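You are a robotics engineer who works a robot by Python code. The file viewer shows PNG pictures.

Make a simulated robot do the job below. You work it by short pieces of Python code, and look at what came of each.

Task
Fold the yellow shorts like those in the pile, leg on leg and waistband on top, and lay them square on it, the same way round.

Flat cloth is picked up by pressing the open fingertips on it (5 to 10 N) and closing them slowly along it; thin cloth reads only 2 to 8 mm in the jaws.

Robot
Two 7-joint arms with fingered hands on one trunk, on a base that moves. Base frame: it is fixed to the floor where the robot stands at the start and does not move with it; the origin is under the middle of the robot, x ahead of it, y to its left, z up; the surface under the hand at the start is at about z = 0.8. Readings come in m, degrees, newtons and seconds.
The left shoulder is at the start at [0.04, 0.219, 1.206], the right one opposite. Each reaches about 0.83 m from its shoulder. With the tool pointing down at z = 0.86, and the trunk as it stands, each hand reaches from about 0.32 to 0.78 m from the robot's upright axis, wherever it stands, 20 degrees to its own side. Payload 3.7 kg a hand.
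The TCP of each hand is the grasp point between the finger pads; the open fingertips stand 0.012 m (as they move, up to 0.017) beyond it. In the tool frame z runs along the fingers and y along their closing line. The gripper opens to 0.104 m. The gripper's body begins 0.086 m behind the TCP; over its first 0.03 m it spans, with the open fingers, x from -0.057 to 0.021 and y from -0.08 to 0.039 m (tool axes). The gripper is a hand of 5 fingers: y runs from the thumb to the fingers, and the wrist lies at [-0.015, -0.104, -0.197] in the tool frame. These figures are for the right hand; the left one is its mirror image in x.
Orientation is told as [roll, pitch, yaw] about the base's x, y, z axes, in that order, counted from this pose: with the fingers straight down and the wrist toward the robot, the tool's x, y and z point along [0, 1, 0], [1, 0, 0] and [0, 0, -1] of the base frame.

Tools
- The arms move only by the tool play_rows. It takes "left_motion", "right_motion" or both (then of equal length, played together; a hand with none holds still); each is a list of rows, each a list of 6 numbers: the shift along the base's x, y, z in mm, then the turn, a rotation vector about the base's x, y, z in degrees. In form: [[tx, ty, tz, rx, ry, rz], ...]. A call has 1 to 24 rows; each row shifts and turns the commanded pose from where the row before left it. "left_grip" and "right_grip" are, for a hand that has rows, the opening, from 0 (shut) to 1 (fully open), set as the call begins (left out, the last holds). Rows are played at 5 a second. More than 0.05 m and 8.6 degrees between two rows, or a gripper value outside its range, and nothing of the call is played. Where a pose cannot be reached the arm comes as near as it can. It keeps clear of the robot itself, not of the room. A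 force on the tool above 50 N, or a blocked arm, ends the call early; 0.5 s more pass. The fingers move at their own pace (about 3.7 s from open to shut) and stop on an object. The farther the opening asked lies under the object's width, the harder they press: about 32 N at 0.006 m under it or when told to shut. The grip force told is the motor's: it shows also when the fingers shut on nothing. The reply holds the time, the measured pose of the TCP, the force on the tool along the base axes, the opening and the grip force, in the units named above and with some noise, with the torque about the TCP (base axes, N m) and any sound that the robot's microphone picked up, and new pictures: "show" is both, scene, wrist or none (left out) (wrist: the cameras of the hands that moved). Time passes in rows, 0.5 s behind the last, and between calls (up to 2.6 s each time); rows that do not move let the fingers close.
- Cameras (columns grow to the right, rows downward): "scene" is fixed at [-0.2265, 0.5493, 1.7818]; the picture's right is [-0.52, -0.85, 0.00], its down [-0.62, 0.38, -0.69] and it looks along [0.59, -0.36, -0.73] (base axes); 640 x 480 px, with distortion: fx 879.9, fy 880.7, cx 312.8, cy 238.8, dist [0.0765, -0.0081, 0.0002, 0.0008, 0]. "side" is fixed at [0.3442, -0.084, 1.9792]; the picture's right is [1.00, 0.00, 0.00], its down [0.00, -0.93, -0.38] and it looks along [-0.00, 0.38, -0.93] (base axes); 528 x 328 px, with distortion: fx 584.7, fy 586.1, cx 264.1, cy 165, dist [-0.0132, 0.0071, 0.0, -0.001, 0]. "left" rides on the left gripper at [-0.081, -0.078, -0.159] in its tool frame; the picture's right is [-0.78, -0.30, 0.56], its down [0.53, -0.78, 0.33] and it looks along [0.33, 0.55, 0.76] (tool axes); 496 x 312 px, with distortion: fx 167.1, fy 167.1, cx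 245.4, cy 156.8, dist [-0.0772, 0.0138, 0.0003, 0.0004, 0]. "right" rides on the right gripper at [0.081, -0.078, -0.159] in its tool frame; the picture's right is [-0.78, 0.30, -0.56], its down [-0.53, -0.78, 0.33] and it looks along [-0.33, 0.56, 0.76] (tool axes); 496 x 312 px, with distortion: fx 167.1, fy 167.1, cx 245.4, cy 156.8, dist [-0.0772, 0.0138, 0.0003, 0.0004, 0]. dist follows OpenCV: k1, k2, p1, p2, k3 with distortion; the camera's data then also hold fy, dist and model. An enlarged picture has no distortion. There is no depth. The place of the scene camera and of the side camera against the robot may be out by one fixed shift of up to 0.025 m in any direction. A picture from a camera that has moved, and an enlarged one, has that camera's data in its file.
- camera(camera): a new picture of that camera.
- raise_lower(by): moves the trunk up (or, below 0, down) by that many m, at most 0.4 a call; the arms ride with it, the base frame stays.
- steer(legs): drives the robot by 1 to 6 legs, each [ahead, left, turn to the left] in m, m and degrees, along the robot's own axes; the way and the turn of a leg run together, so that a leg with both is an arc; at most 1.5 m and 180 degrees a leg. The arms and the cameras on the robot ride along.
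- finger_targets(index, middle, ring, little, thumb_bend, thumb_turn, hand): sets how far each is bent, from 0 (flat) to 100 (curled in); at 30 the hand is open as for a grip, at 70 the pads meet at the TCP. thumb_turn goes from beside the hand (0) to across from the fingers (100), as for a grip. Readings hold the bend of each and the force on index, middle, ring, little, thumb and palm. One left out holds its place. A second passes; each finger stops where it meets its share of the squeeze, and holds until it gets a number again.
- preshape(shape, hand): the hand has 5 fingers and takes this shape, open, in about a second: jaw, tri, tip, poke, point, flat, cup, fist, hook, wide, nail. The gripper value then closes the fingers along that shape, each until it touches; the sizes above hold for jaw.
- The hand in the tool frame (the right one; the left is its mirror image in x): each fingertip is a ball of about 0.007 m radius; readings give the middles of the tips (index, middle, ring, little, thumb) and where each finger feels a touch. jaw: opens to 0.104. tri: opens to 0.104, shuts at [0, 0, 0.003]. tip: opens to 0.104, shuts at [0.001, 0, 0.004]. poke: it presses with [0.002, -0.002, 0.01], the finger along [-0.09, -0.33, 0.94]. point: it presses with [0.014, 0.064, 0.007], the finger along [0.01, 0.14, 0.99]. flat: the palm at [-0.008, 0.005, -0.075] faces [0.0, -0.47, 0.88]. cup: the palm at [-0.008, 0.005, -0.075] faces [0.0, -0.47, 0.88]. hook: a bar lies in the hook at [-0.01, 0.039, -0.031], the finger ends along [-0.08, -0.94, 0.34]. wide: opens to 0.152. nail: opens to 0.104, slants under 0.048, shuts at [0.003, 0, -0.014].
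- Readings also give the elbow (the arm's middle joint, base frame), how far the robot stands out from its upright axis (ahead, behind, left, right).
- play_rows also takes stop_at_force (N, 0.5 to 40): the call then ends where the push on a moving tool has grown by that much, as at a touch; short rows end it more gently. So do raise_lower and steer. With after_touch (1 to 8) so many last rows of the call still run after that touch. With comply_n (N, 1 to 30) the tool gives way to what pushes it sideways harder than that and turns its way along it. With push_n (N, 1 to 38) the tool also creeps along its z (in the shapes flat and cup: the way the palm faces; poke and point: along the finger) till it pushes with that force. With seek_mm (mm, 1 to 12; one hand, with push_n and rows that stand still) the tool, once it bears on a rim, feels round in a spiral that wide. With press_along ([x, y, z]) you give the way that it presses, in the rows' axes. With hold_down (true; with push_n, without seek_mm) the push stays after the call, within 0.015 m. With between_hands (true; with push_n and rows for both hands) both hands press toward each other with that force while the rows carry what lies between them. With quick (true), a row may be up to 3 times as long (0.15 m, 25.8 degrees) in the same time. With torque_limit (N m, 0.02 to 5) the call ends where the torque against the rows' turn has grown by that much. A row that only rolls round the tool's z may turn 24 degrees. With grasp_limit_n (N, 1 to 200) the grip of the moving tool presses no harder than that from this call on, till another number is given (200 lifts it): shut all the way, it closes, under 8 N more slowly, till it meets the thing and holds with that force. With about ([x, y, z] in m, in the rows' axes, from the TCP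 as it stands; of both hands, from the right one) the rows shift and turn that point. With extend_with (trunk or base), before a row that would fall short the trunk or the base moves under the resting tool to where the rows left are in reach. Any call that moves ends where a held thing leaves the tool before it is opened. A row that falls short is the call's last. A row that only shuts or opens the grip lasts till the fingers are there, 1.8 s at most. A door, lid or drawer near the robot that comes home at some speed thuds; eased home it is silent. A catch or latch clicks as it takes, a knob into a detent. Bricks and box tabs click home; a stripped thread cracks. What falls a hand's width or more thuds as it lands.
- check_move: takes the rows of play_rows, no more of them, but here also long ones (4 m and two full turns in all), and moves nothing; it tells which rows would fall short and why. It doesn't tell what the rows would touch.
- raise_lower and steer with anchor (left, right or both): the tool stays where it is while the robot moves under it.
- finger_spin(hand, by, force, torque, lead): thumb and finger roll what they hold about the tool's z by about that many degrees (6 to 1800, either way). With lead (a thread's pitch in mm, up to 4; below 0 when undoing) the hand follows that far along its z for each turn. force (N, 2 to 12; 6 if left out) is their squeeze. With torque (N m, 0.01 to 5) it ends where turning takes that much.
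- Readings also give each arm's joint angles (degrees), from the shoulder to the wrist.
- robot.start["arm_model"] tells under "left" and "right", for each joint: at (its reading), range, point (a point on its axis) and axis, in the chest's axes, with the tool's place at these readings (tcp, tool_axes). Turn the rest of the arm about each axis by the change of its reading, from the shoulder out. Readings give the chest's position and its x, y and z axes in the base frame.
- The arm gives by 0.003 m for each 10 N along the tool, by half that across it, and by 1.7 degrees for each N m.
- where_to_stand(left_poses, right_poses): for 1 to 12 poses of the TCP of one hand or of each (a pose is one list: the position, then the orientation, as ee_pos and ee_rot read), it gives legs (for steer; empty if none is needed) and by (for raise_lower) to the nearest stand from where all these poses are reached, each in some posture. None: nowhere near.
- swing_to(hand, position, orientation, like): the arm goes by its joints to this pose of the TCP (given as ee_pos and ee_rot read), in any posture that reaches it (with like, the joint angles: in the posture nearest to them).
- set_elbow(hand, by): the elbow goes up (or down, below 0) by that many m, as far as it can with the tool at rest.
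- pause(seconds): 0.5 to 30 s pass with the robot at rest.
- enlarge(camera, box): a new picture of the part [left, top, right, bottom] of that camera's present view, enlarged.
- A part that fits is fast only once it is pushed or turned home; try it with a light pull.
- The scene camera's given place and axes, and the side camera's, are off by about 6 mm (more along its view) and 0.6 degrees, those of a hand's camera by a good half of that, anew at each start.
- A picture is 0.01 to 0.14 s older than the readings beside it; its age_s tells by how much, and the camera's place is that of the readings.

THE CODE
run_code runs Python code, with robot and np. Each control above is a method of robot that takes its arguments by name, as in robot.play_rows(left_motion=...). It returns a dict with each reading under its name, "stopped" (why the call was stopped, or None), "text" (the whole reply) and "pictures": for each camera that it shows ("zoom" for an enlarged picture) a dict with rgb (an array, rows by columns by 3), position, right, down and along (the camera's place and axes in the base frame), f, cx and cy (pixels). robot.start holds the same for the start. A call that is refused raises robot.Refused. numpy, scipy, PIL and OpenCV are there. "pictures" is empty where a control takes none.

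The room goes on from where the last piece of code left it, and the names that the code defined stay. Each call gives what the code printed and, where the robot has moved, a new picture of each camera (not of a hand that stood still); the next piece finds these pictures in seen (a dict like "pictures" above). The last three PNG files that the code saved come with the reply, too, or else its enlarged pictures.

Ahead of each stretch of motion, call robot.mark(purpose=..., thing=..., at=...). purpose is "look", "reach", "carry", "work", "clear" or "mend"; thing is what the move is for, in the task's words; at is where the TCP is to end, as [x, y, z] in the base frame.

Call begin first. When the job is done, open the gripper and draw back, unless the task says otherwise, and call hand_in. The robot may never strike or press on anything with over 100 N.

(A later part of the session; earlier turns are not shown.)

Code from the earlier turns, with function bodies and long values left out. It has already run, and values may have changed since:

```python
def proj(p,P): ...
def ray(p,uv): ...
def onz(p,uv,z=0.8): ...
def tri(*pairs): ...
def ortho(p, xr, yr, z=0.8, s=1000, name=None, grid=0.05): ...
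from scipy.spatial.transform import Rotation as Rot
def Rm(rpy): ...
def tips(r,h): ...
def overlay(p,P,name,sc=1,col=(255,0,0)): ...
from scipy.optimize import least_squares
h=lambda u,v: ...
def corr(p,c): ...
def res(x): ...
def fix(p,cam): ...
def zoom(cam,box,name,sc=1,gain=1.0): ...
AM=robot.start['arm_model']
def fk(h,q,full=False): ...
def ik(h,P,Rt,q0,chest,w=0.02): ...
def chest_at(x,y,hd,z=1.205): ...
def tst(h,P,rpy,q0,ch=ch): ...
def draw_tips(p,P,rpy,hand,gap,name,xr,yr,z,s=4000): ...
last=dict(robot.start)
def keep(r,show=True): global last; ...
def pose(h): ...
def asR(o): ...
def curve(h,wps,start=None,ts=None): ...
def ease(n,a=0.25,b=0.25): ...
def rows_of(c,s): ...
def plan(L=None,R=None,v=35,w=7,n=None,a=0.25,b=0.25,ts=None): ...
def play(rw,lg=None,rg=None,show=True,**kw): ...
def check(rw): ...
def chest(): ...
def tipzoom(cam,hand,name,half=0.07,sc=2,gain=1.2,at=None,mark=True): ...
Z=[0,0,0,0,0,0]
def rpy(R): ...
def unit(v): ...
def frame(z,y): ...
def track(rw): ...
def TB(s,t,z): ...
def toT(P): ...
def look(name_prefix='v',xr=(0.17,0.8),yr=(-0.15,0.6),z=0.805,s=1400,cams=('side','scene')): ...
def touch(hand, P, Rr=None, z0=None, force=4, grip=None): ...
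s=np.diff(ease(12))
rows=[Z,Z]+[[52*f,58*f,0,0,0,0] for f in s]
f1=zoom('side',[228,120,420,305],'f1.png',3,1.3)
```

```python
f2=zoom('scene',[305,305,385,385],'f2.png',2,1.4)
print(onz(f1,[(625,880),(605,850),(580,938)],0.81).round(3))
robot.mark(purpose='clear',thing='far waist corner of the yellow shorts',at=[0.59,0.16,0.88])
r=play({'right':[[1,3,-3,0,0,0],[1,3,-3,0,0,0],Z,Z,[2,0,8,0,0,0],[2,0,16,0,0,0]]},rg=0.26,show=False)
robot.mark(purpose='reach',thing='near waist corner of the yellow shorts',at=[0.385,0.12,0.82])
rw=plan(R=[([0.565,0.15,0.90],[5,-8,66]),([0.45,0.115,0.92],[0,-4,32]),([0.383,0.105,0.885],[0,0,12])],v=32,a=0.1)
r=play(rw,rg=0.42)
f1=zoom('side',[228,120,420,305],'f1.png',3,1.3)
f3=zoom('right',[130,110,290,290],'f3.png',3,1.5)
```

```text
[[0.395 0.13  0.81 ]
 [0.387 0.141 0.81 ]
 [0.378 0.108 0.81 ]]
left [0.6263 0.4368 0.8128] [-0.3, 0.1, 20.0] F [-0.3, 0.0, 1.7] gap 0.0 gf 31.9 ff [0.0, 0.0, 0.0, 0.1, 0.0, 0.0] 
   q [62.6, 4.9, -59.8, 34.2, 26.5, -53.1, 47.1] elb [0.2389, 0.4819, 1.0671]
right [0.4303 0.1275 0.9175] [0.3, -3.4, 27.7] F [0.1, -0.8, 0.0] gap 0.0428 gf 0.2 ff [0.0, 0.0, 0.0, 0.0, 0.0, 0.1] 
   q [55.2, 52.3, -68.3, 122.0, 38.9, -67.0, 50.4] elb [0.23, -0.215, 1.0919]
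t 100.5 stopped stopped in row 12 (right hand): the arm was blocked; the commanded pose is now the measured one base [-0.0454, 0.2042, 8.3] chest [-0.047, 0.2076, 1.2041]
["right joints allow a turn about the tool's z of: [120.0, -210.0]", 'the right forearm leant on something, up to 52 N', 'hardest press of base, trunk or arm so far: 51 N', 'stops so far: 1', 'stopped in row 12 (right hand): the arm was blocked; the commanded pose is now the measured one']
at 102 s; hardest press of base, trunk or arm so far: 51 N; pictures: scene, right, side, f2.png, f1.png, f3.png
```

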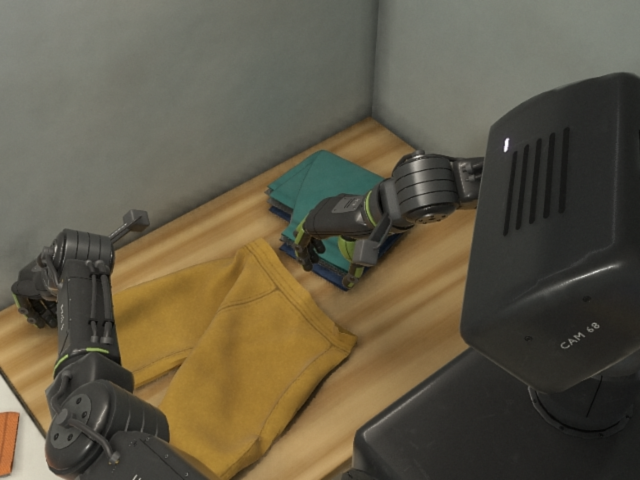

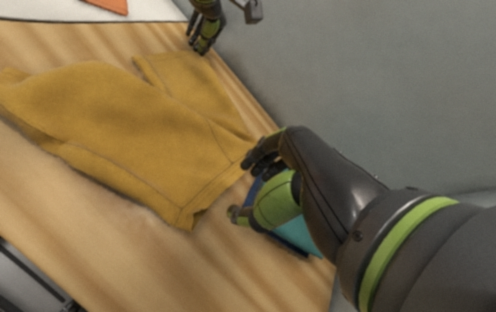

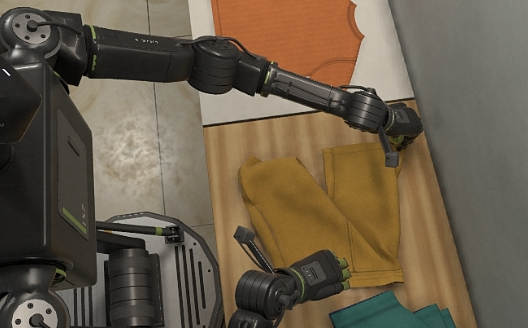

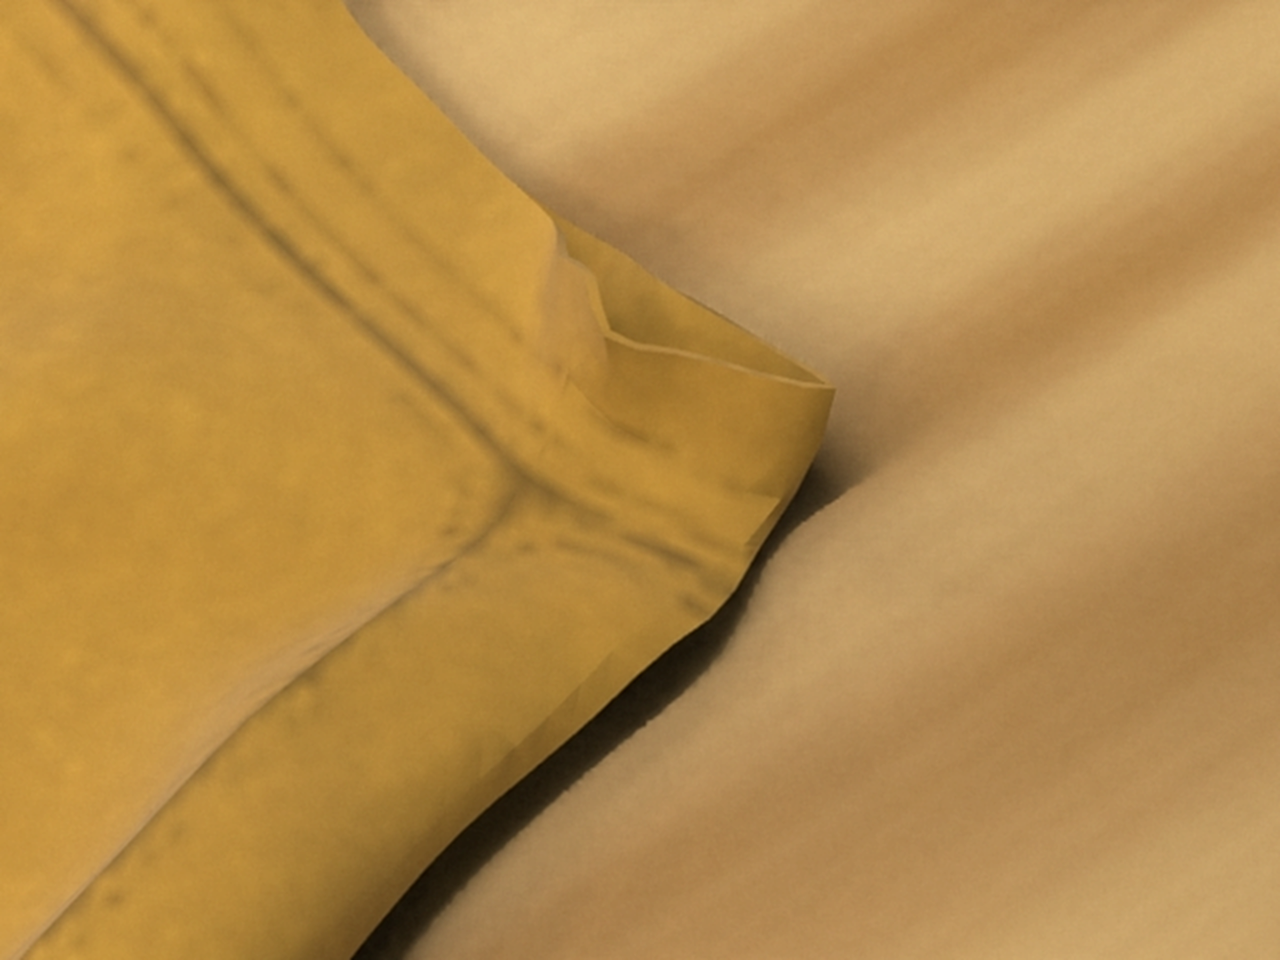

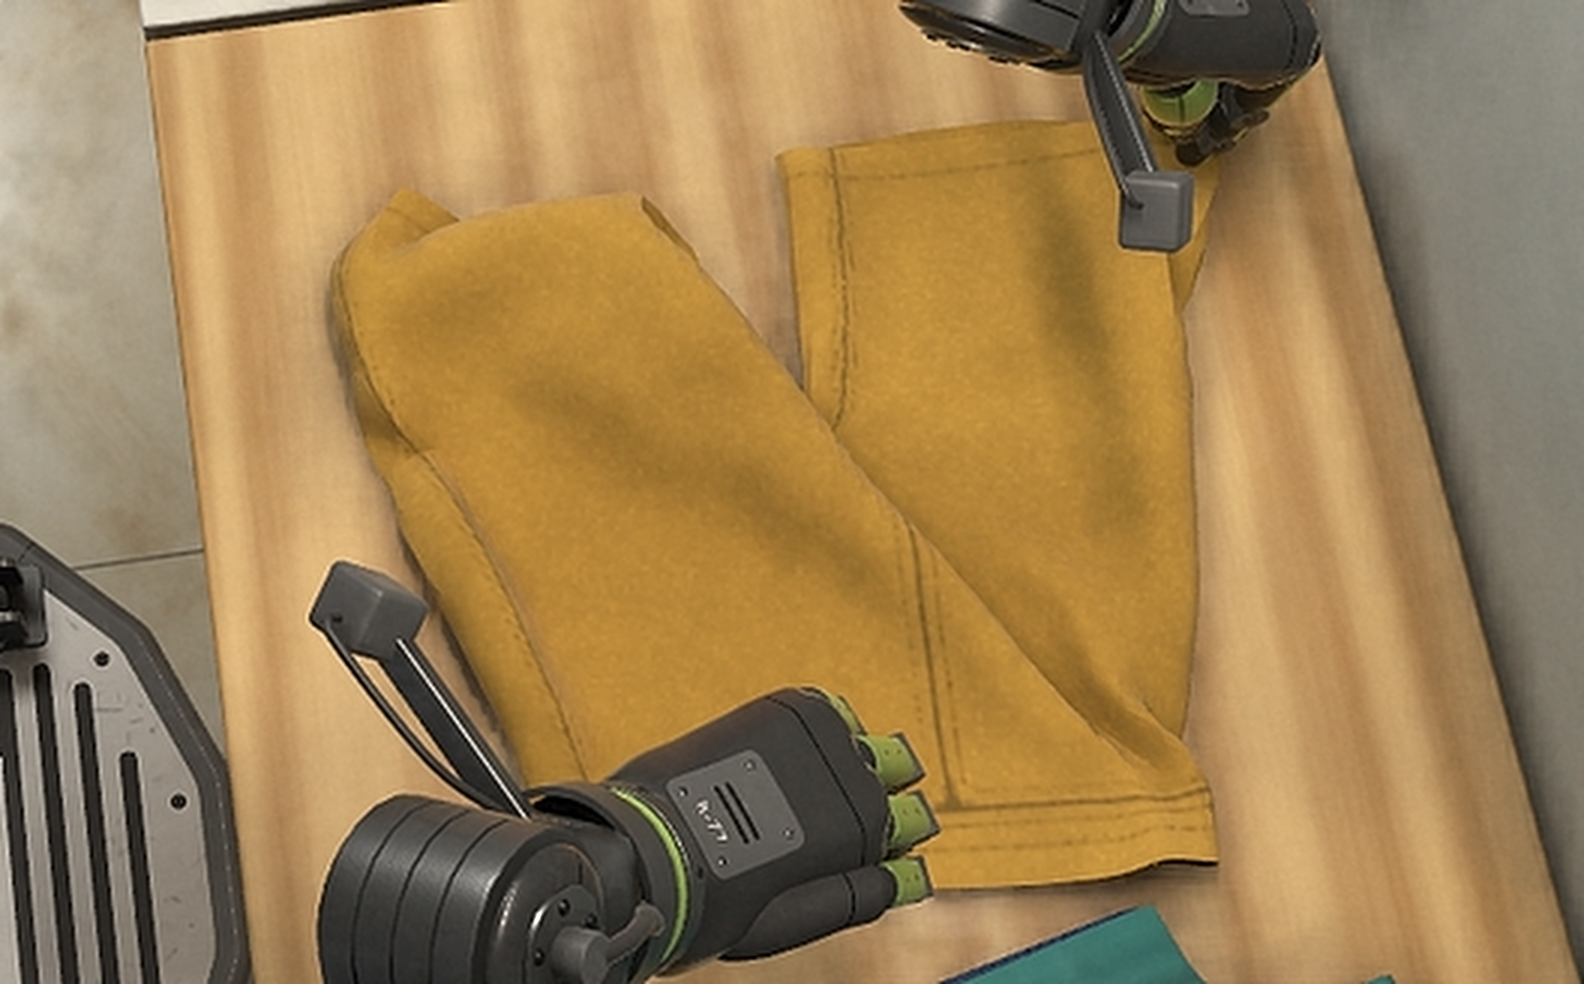

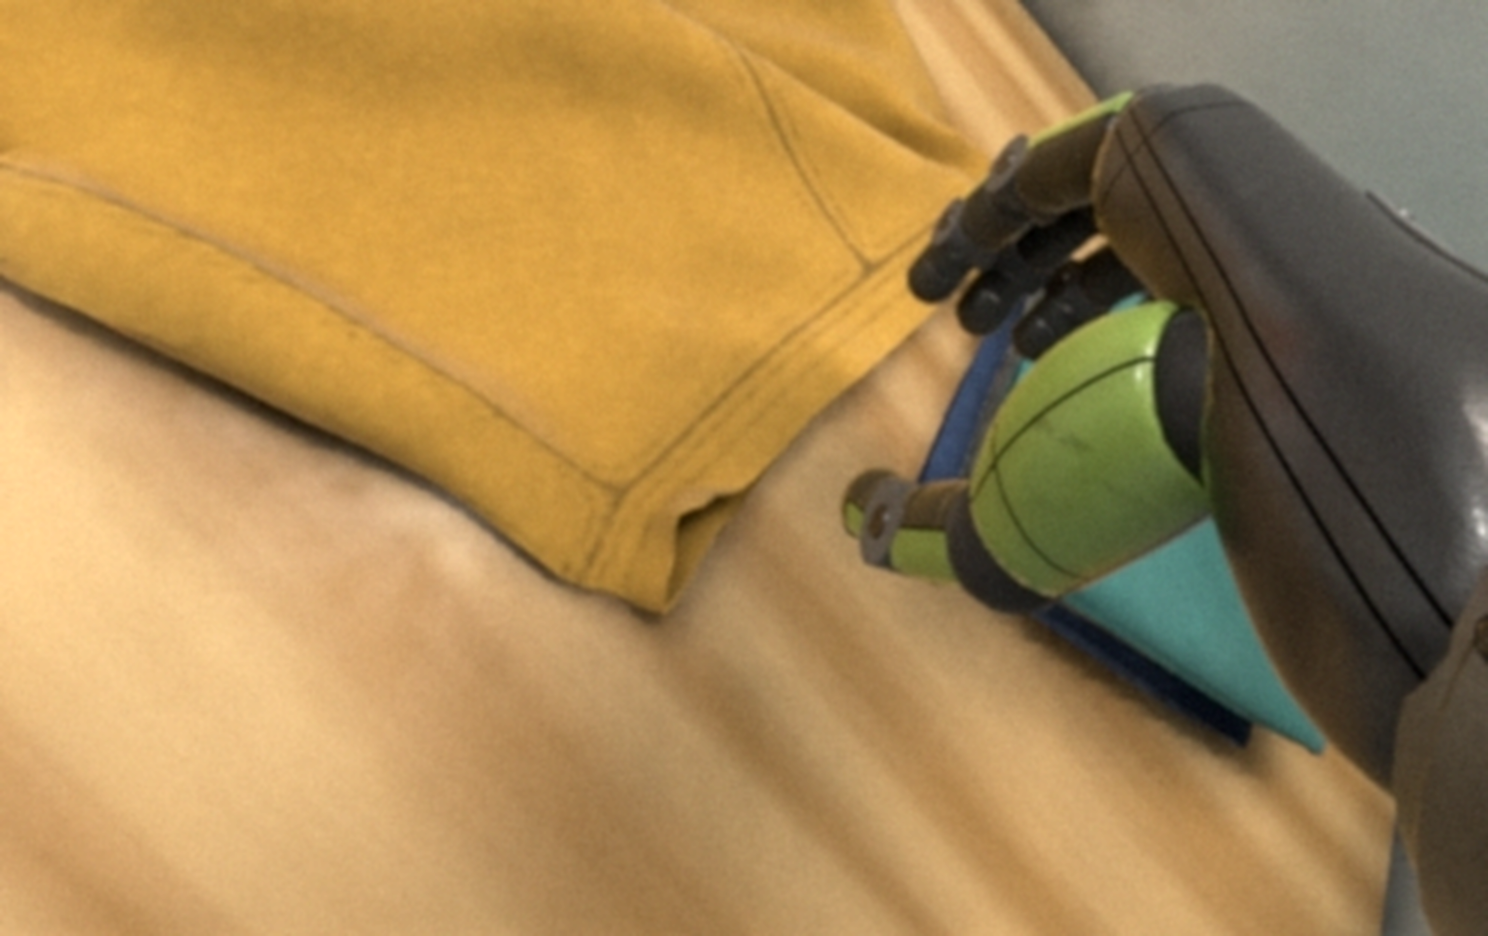

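```python
def simulate(h,rows,q=None,start=None,ch=None,verbose=True):
    q=np.array(q if q is not None else last[h+'_joint angles'],float); ch=ch or chest()
    P,R=start if start is not None else pose(h); P=np.array(P,float); out=[]
    for row in np.array(rows,float):
        for k in range(2):
            P=P+row[:3]/2000; R=Rot.from_rotvec(np.radians(row[3:]/2)).as_matrix()@R
            q,e,er,pts=ik(h,P,R,q,ch,w=0.05)
        out.append((q,e,pts))
    E=np.array([o[2][3] for o in out]); W=np.array([o[2][5] for o in out])
    if verbose: print(h,'elbow t min %.3f z min %.3f'%(toT(E)[:,1].min(),E[:,2].min()),'wrist t min %.3f'%toT(W)[:,1].min(),'end elbow',E[-1].round(3),'q',q.round(0),'maxerr %.1f'%max(o[1] for o in out))
    return q,(P,R),E
_=simulate('right',rw['right'][:12],q=[63.3,18.3,-58.3,27.8,107.9,-66.8,-75.6],start=(np.array([0.591,0.159,0.848]),Rm([7.8,-10.4,75.7])))
print('actual',last['right_joint angles'],last['right_elbow'],toT(last['right_elbow']))
# swivel options at the present pose and at the next grasp
def swivels(h,P,R,ch=None):
    ch=ch or chest(); res=[]
    for ab in (-15,0,12,25,40,55):
        q0=np.array(last[h+'_joint angles'],float); q0[1]=ab
        cp,cR=ch; Pl=cR.T@(np.array(P)-cp); Rl=cR.T@asR(R); rg=np.array(AM[h]['range'])
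        def f(q):
            p,Rr=fk(h,q); return np.r_[(p-Pl)*1000,np.degrees(Rot.from_matrix(Rr@Rl.T).as_rotvec())*3,(q[1]-ab)*0.5,(q-q0)*0.01]
        s=least_squares(f,np.clip(q0,rg[:,0]+3,rg[:,1]-3),bounds=(rg[:,0]+2,rg[:,1]-2))
        e=fk(h,s.x,True)[2][3]@cR.T+cp
        print('  q',s.x.round(0),'err %.1f'%np.linalg.norm(s.fun[:6]),'elbow',e.round(3),'T',toT(e))
swivels('right',*pose('right')); print(); swivels('right',[0.39,0.125,0.815],[0,0,20])
```

```text
right elbow t min -0.706 z min 1.078 wrist t min -0.520 end elbow [ 0.219 -0.223  1.078] q [ 50.  53. -66. 126.  34. -74.  58.] maxerr 0.0
actual [55.2, 52.3, -68.3, 122.0, 38.9, -67.0, 50.4] [0.23, -0.215, 1.0919] [-0.067 -0.698  1.092]
  q [  16.  -15.    6.  122.    1. -100.  -26.] err 0.0 elbow [0.116 0.089 0.915] T [-0.137 -0.381  0.915]
  q [ 16.   0.  -4. 122.  11. -98.  -9.] err 0.0 elbow [0.129 0.011 0.905] T [-0.135 -0.459  0.905]
  q [ 18.  12. -12. 122.  19. -95.   3.] err 0.0 elbow [ 0.145 -0.05   0.914] T [-0.128 -0.523  0.914]
  q [ 22.  25. -22. 122.  26. -89.  17.] err 0.0 elbow [ 0.167 -0.113  0.941] T [-0.115 -0.588  0.941]
  q [ 33.  40. -39. 122.  34. -80.  33.] err 0.0 elbow [ 0.198 -0.177  1.   ] T [-0.093 -0.655  1.   ]
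  q [ 72.  54. -88. 122.  40. -60.  60.] err 0.1 elbow [ 0.25 -0.22  1.14] T [-0.048 -0.705  1.14 ]

  q [ -1. -15.   2. 119.  -4. -82. -19.] err 0.0 elbow [0.027 0.077 0.897] T [-0.227 -0.38   0.897]
  q [  0.   0.  -8. 119.   2. -82.  -3.] err 0.0 elbow [0.043 0.    0.887] T [-0.222 -0.458  0.887]
  q [  3.  12. -17. 119.   7. -81.  10.] err 0.0 elbow [ 0.065 -0.06   0.894] T [-0.208 -0.521  0.894]
  q [  8.  25. -28. 119.  12. -79.  25.] err 0.0 elbow [ 0.1   -0.121  0.918] T [-0.182 -0.587  0.918]
  q [ 22.  40. -49. 119.  17. -74.  46.] err 0.0 elbow [ 0.158 -0.181  0.975] T [-0.133 -0.653  0.975]
  q [ 56.  49. -90. 119.  21. -64.  73.] err 0.4 elbow [ 0.237 -0.205  1.078] T [-0.059 -0.689  1.078]
at 102 s; hardest press of base, trunk or arm so far: 51 N; pictures: none, as the robot has not moved
```

```python
robot.mark(purpose='mend',thing='right elbow (off the side wall)',at=last['right_ee_pos'])
r=keep(robot.set_elbow(hand='right',by=-0.16))
print(toT(last['right_elbow']))
g1=zoom('scene',[305,305,385,385],'g1.png',2,1.4)
g2=zoom('right',[160,180,230,250],'g2.png',2,1.5)
```

```text
left [0.6256 0.4374 0.8129] [-0.3, 0.1, 20.0] F [-0.2, -0.7, 1.1] gap 0.0 gf 31.7 ff [0.1, 0.0, 0.0, 0.0, 0.1, 0.0] 
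   q [62.6, 4.9, -59.9, 34.3, 26.5, -53.1, 47.2] elb [0.2391, 0.4832, 1.0681]
right [0.4298 0.1283 0.917 ] [0.5, -3.2, 28.2] F [0.0, -0.2, -0.3] gap 0.0428 gf 0.0 ff [0.0, 0.0, 0.0, 0.0, 0.1, 0.1] 
   q [20.8, 23.2, -19.6, 121.8, 26.1, -90.1, 13.7] elb [0.159, -0.1021, 0.9369]
t 103.9 stopped None base [-0.0483, 0.2109, 8.5] chest [-0.0475, 0.209, 1.2044]
['hardest press of base, trunk or arm so far: 51 N', 'stops so far: 1']
[-0.121 -0.576  0.937]
at 105 s; hardest press of base, trunk or arm so far: 51 N; pictures: scene, side, g1.png, g2.png
```

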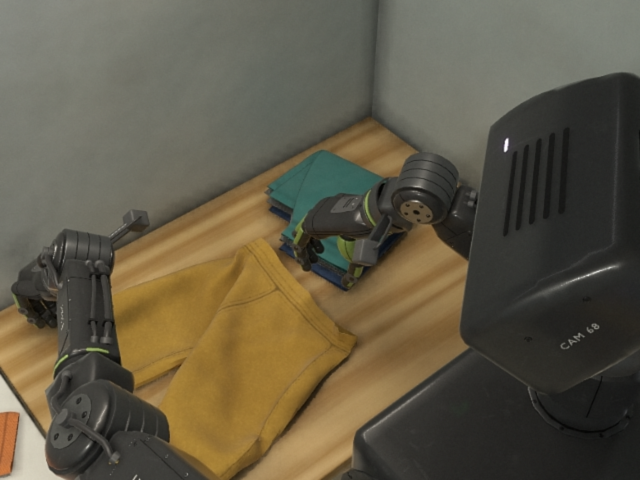

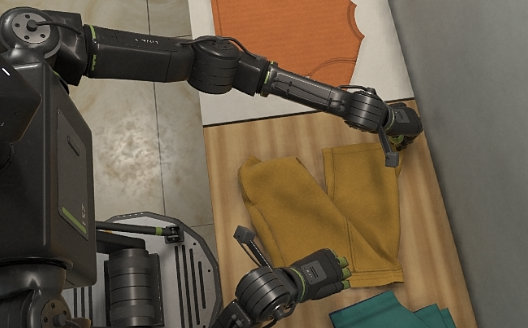

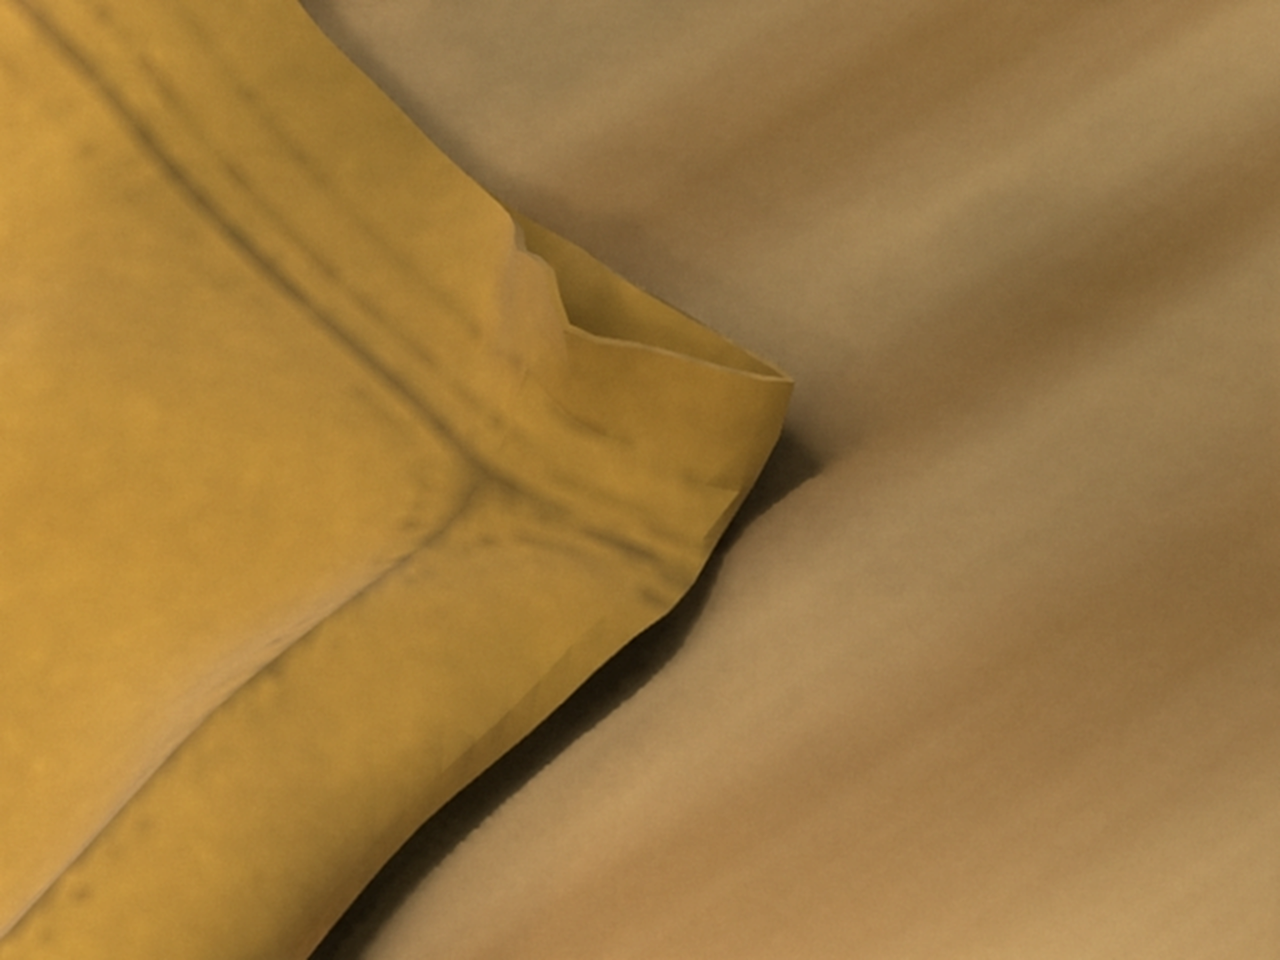

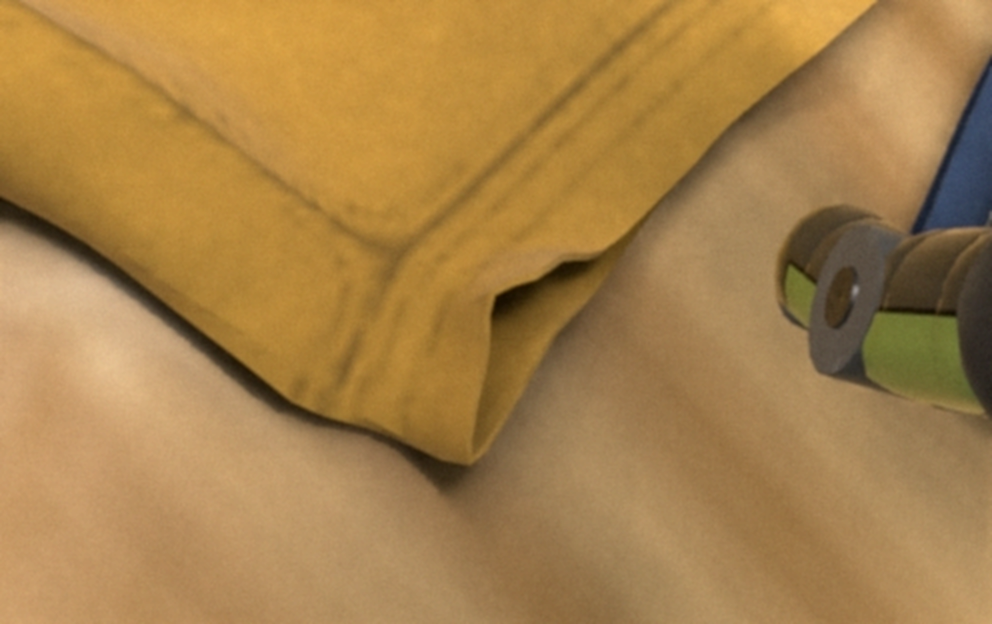

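```python
print('apex',tri((g1,(568,325)),(g2,(494,296))))
print('apex2',tri((g1,(512,213)),(g2,(600,255))))
print('fold',tri((g1,(793,381)),(g2,(470,463))))
print('seam/band',tri((g1,(483,470)),(g2,(403,250))))
print('fold/band',tri((g1,(700,570)),(g2,(330,400))))
V=look(yr=(0.02,0.6),s=1600,z=0.808)
```

```text
apex (array([0.4012, 0.1284, 0.8148]), [0.0, 0.0])
apex2 (array([0.4253, 0.1206, 0.8043]), [0.0002, 0.0002])
fold (array([0.3843, 0.108 , 0.8094]), [0.0, 0.0])
seam/band (array([0.3963, 0.1434, 0.8031]), [0.0005, 0.0005])
fold/band (array([0.3734, 0.1293, 0.8006]), [0.0015, 0.0015])
at 108 s; hardest press of base, trunk or arm so far: 51 N; pictures: v_side.png, v_scene.png
```

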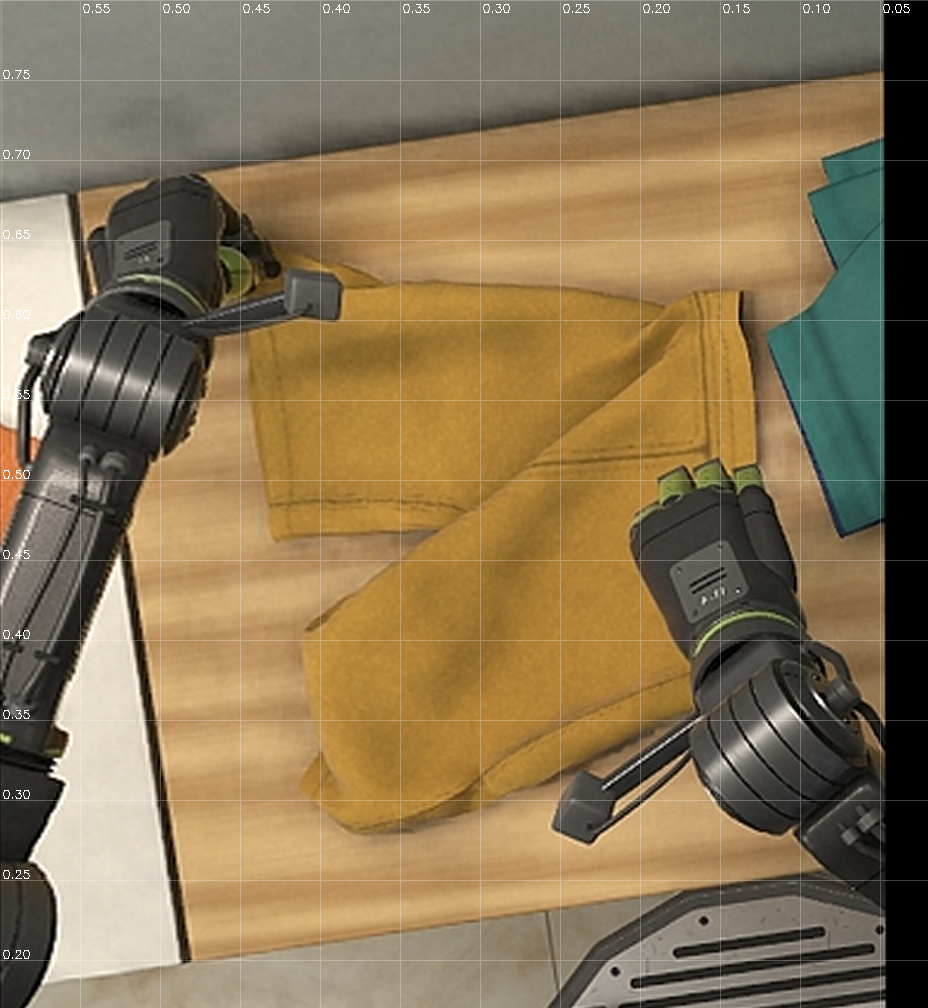

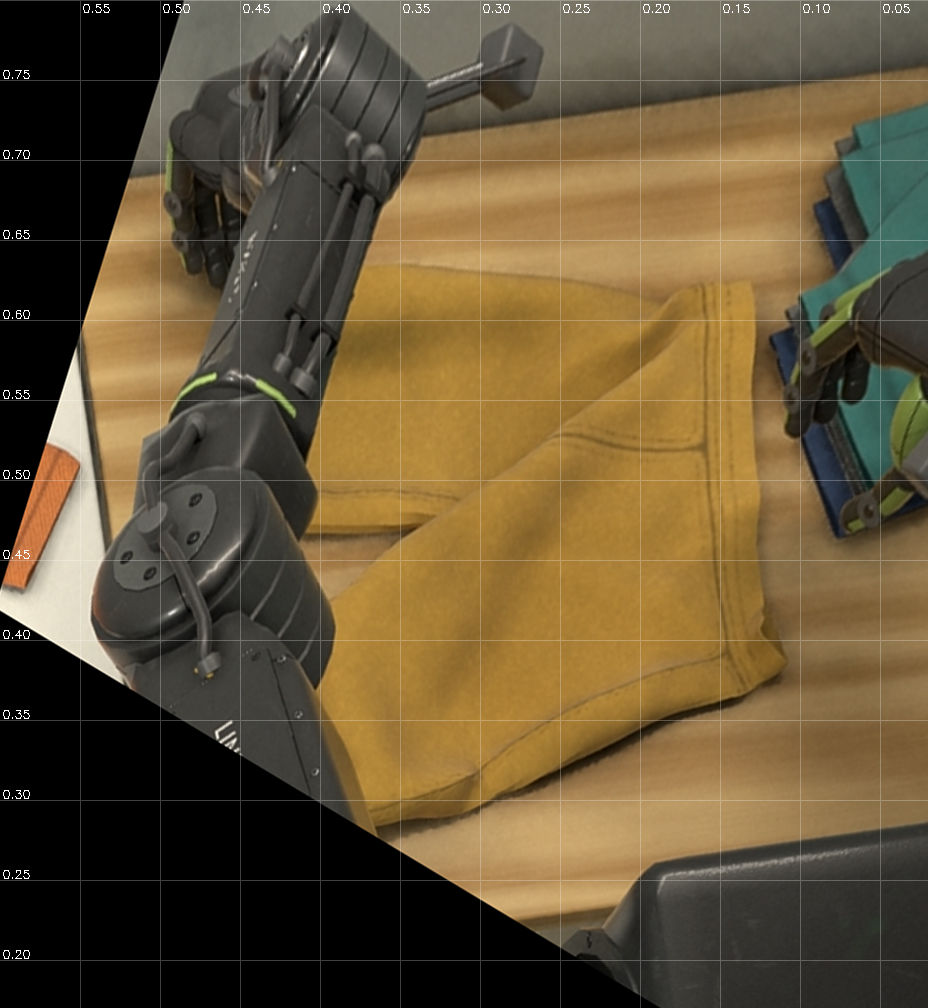

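```python
G4=np.array([0.3975,0.140,0.8155]); O4=[0,0,20]
rw=plan(R=[([0.402,0.137,0.865],O4),(G4+[0,0,0.016],O4)],v=22,b=0.4)
_=simulate('right',rw['right'])
robot.mark(purpose='reach',thing='near waist corner of the yellow shorts',at=G4.tolist())
r=play(rw,rg=0.22)
g1=tipzoom('scene','right','g1.png',0.05,gain=1.4)
g2=tipzoom('right','right','g2.png',0.05,gain=1.5)
```

```text
right elbow t min -0.574 z min 0.911 wrist t min -0.435 end elbow [ 0.108 -0.093  0.911] q [ 10.  20. -26. 119.  10. -83.  22.] maxerr 0.0
left [0.6256 0.4372 0.8129] [-0.3, 0.1, 20.0] F [-0.2, -0.3, 1.3] gap 0.0 gf 32.2 ff [0.1, 0.1, 0.1, 0.1, 0.1, 0.0] 
   q [62.6, 4.9, -59.8, 34.1, 26.5, -53.0, 47.1] elb [0.239, 0.4819, 1.068]
right [0.3986 0.1394 0.832 ] [-0.4, 0.1, 19.9] F [0.2, 0.1, 0.0] gap 0.0227 gf 0.0 ff [0.1, 0.0, 0.0, 0.0, 0.0, 0.1] 
   q [10.4, 20.4, -26.2, 119.1, 10.6, -83.2, 22.2] elb [0.107, -0.0929, 0.9128]
t 110.8 stopped None base [-0.0483, 0.2109, 8.5] chest [-0.0476, 0.2086, 1.2044]
["right joints allow a turn about the tool's z of: [70.0, -220.0]", 'hardest press of base, trunk or arm so far: 51 N', 'stops so far: 1']
at 112 s; hardest press of base, trunk or arm so far: 51 N; pictures: scene, right, side, g1.png, g2.png
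```

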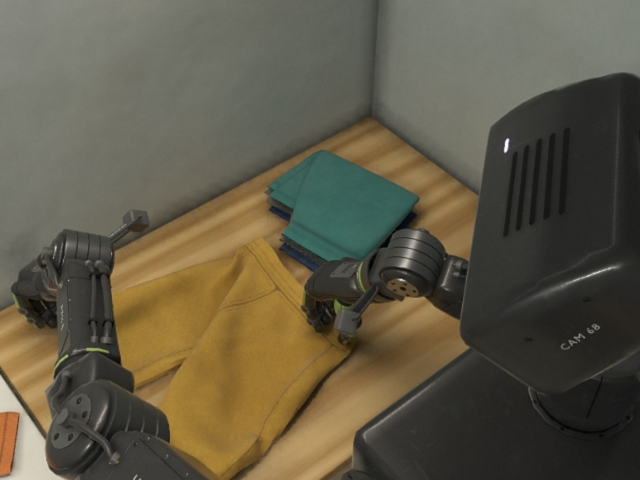

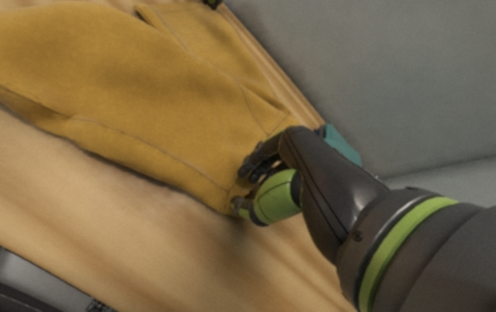

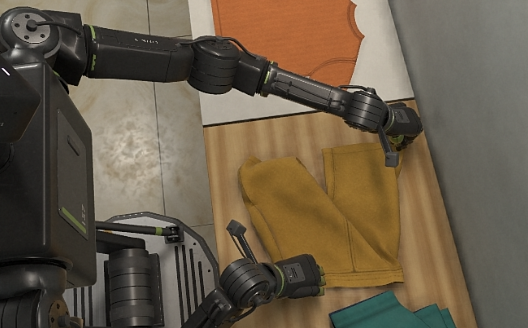

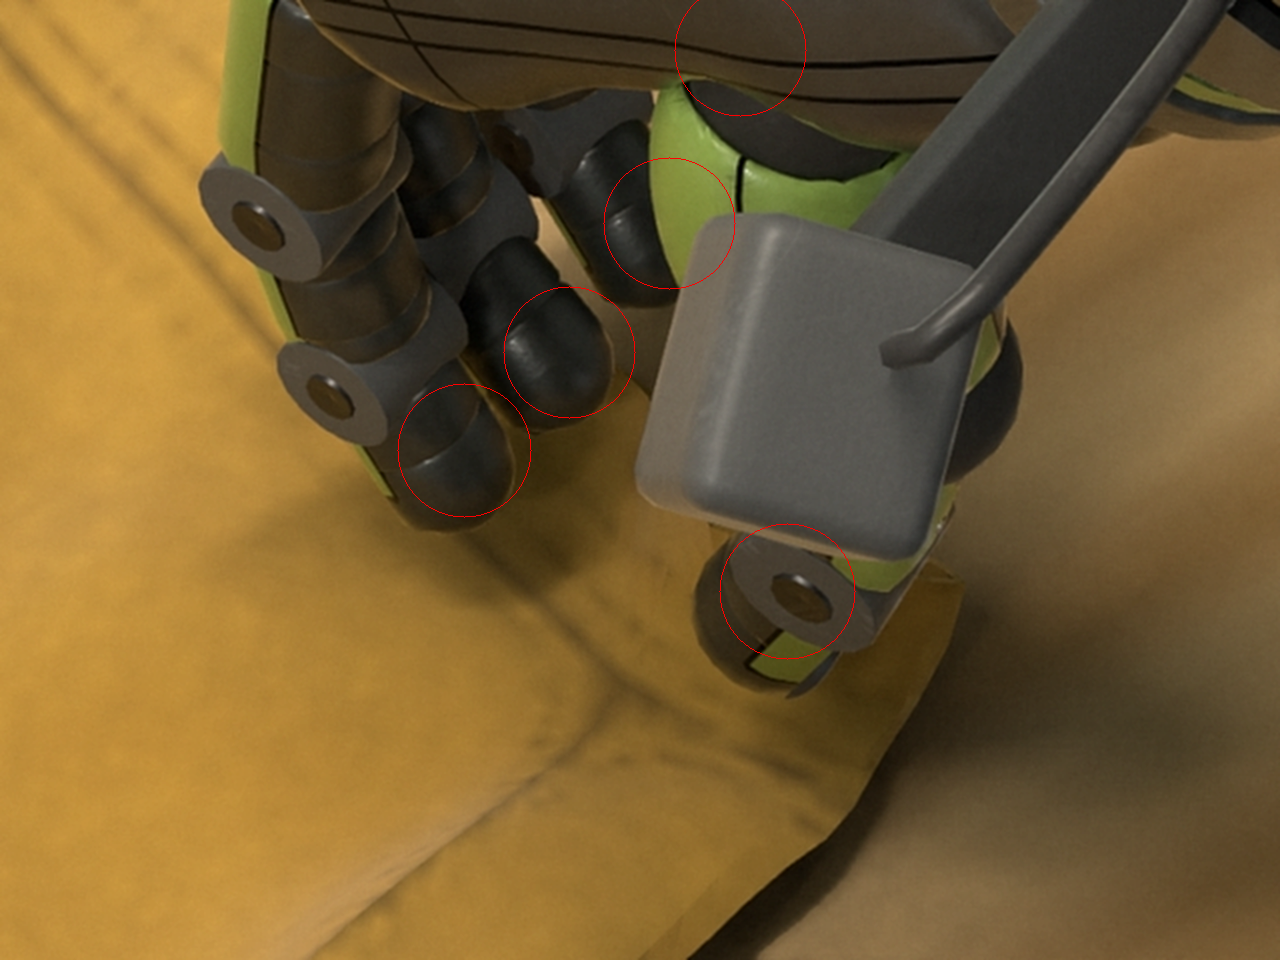

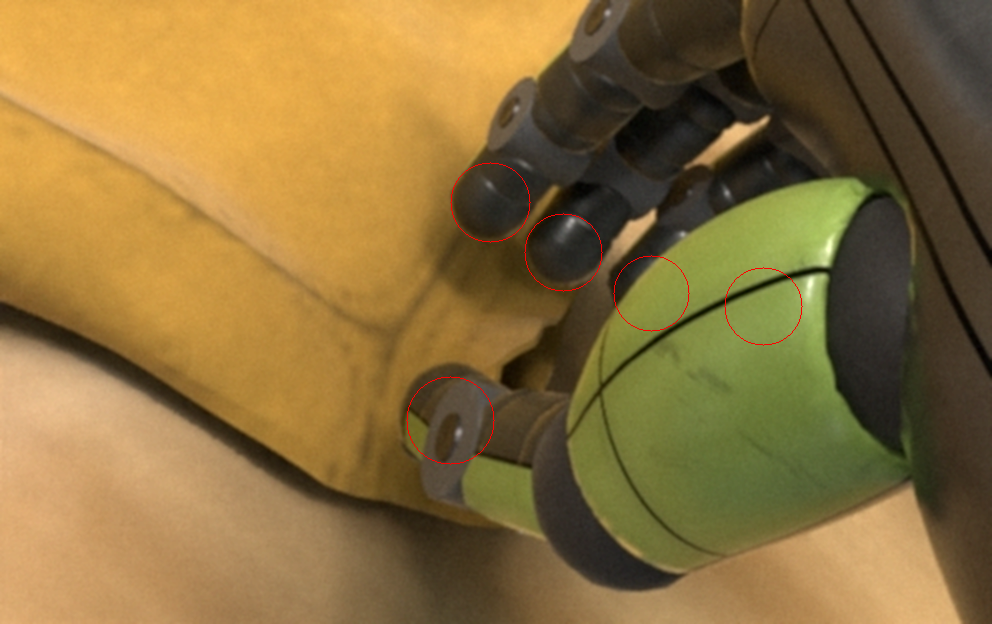

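```python
r=play(plan(R=[([0.3975,0.1375,0.8155],O4)],v=7),show=False)
g2=tipzoom('right','right','g1.png',0.05,gain=1.5,mark=False)
r=play({'right':[Z]*7},rg=0.0)
print(last['right_fingertips'])
g2=tipzoom('right','right','g2.png',0.05,gain=1.5,mark=False)
g3=tipzoom('scene','right','g3.png',0.05,gain=1.5,mark=False)
```

```text
left [0.6255 0.4373 0.813 ] [-0.3, 0.1, 20.0] F [-0.3, -0.4, 1.0] gap 0.0 gf 31.3 ff [0.0, 0.1, 0.0, 0.0, 0.0, 0.1] 
   q [62.6, 4.8, -59.8, 34.0, 26.5, -53.0, 47.1] elb [0.239, 0.4819, 1.068]
right [0.3981 0.1371 0.8164] [-0.1, -0.3, 19.9] F [0.1, -0.5, 2.2] gap 0.0 gf 31.6 ff [0.0, 0.1, 0.0, 0.0, 0.0, 0.0] 
   q [8.6, 20.8, -26.2, 117.5, 10.1, -79.5, 22.1] elb [0.098, -0.097, 0.9111]
t 119.3 stopped None base [-0.0483, 0.2109, 8.5] chest [-0.0479, 0.2085, 1.2045]
["right joints allow a turn about the tool's z of: [70.0, -220.0]", 'hardest press of base, trunk or arm so far: 51 N', 'stops so far: 1']
[[0.0067, 0.004, 0.0054], [-0.0107, 0.0011, 0.0048], [-0.0287, -0.0005, -0.0003], [-0.0427, 0.0022, -0.0122], [0.0009, -0.0051, 0.0026]]
at 121 s; hardest press of base, trunk or arm so far: 51 N; pictures: scene, right, side, g1.png, g2.png, g3.png
```

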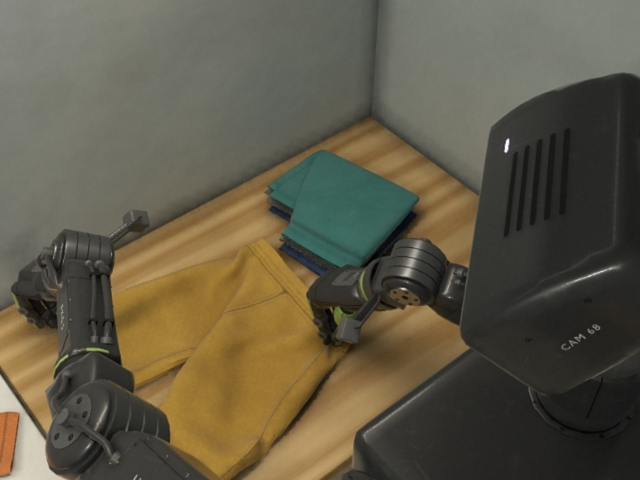

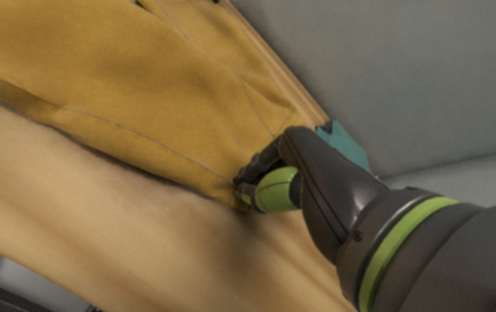

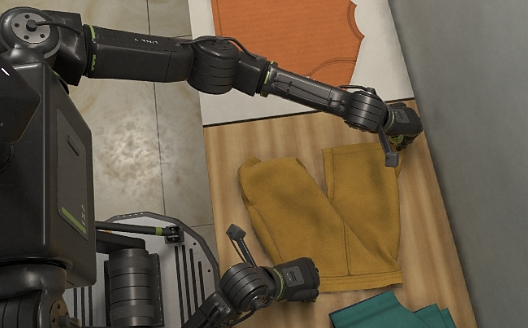

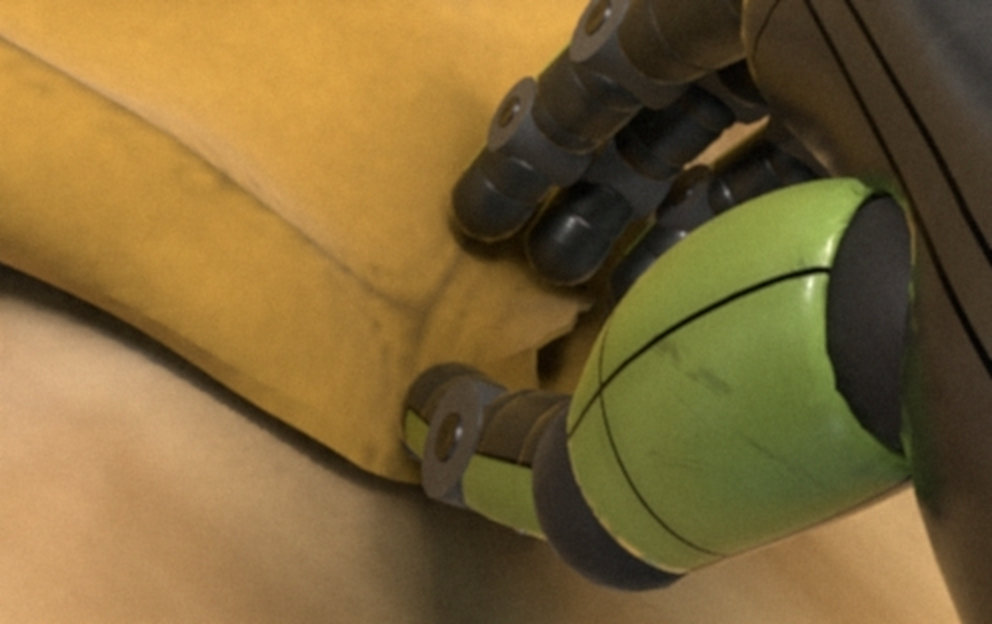

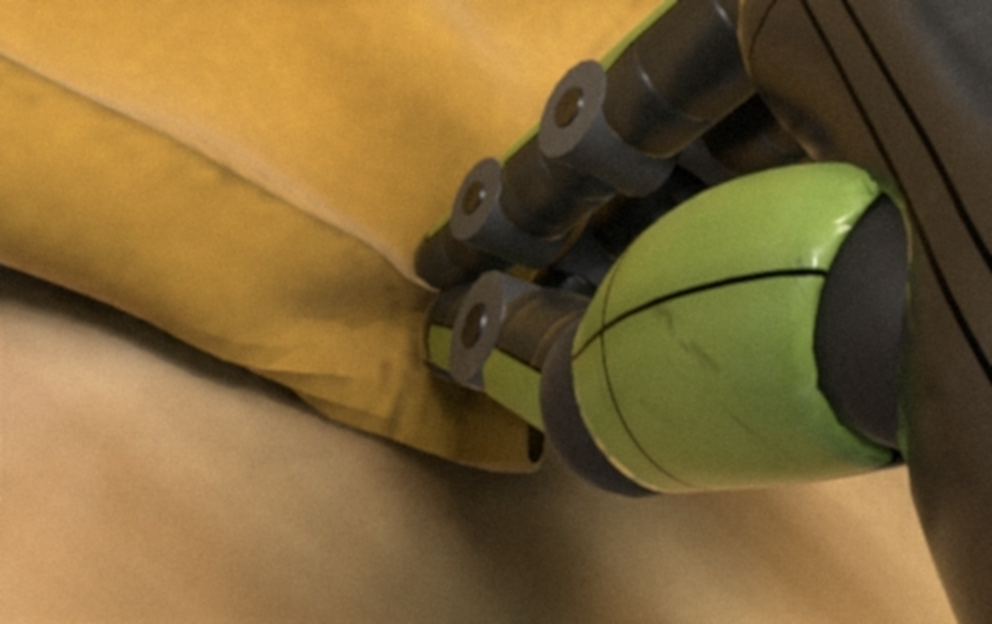

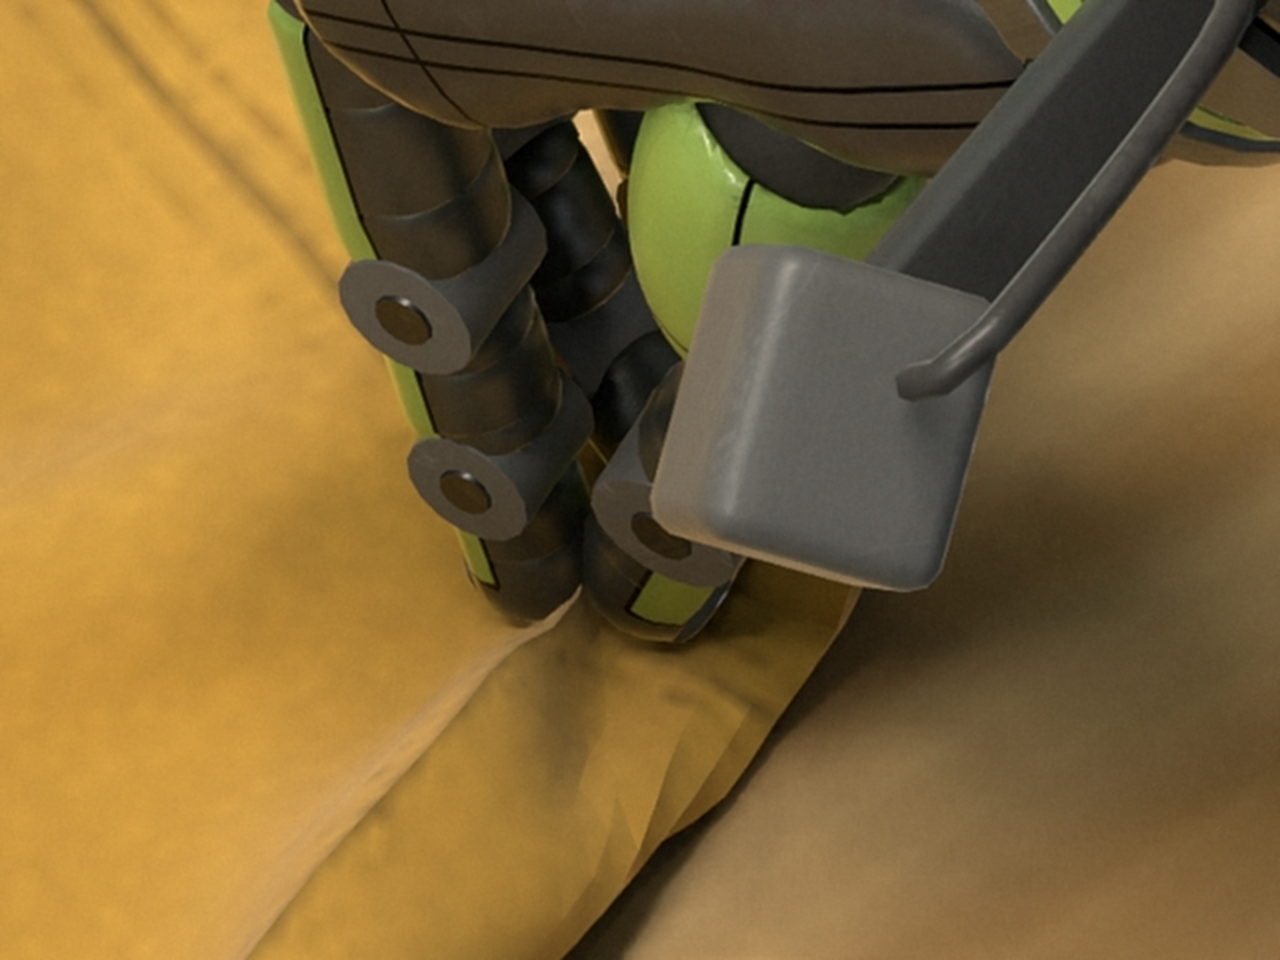

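```python
robot.mark(purpose='work',thing='yellow shorts (pull the pleats out)',at=[0.345,0.105,0.84])
r=play({'left':[Z]*4},push_n=8,hold_down=True,show=False)
print(last['left_ft_force'])
rw=plan(R=[([0.39,0.133,0.835],O4),([0.342,0.103,0.842],O4)],v=8,a=0.2,b=0.1)
_=simulate('right',rw['right'])
r=play(rw,stop_at_force=3.0)
V=look(yr=(0.02,0.6),s=1600,z=0.808)
```

```text
[-0.9, 1.0, 9.3]
right elbow t min -0.595 z min 0.910 wrist t min -0.435 end elbow [ 0.06  -0.135  0.917] q [  0.  27. -22. 132.  12. -84.  24.] maxerr 0.0
left [0.6262 0.4372 0.8119] [-0.4, -0.1, 20.0] F [-1.5, 0.0, 8.0] gap 0.0 gf 32.2 ff [0.1, 0.0, 0.1, 0.0, 0.0, 0.1] 
   q [62.7, 4.4, -59.7, 32.9, 26.4, -52.2, 46.9] elb [0.2401, 0.4802, 1.0679]
right [0.3422 0.1032 0.8417] [0.4, 0.0, 19.9] F [1.4, 1.9, -0.5] gap 0.0 gf 32.3 ff [0.0, 0.0, 0.0, 0.0, 0.1, 0.0] 
   q [-0.3, 26.8, -21.8, 131.8, 12.6, -84.0, 23.7] elb [0.058, -0.1351, 0.9179]
t 126.8 stopped None base [-0.0483, 0.2109, 8.5] chest [-0.0491, 0.2082, 1.2043]
["right joints allow a turn about the tool's z of: [70.0, -240.0]", 'hardest press of base, trunk or arm so far: 51 N', 'stops so far: 1']
at 128 s; hardest press of base, trunk or arm so far: 51 N; pictures: scene, right, side, v_side.png, v_scene.png
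```

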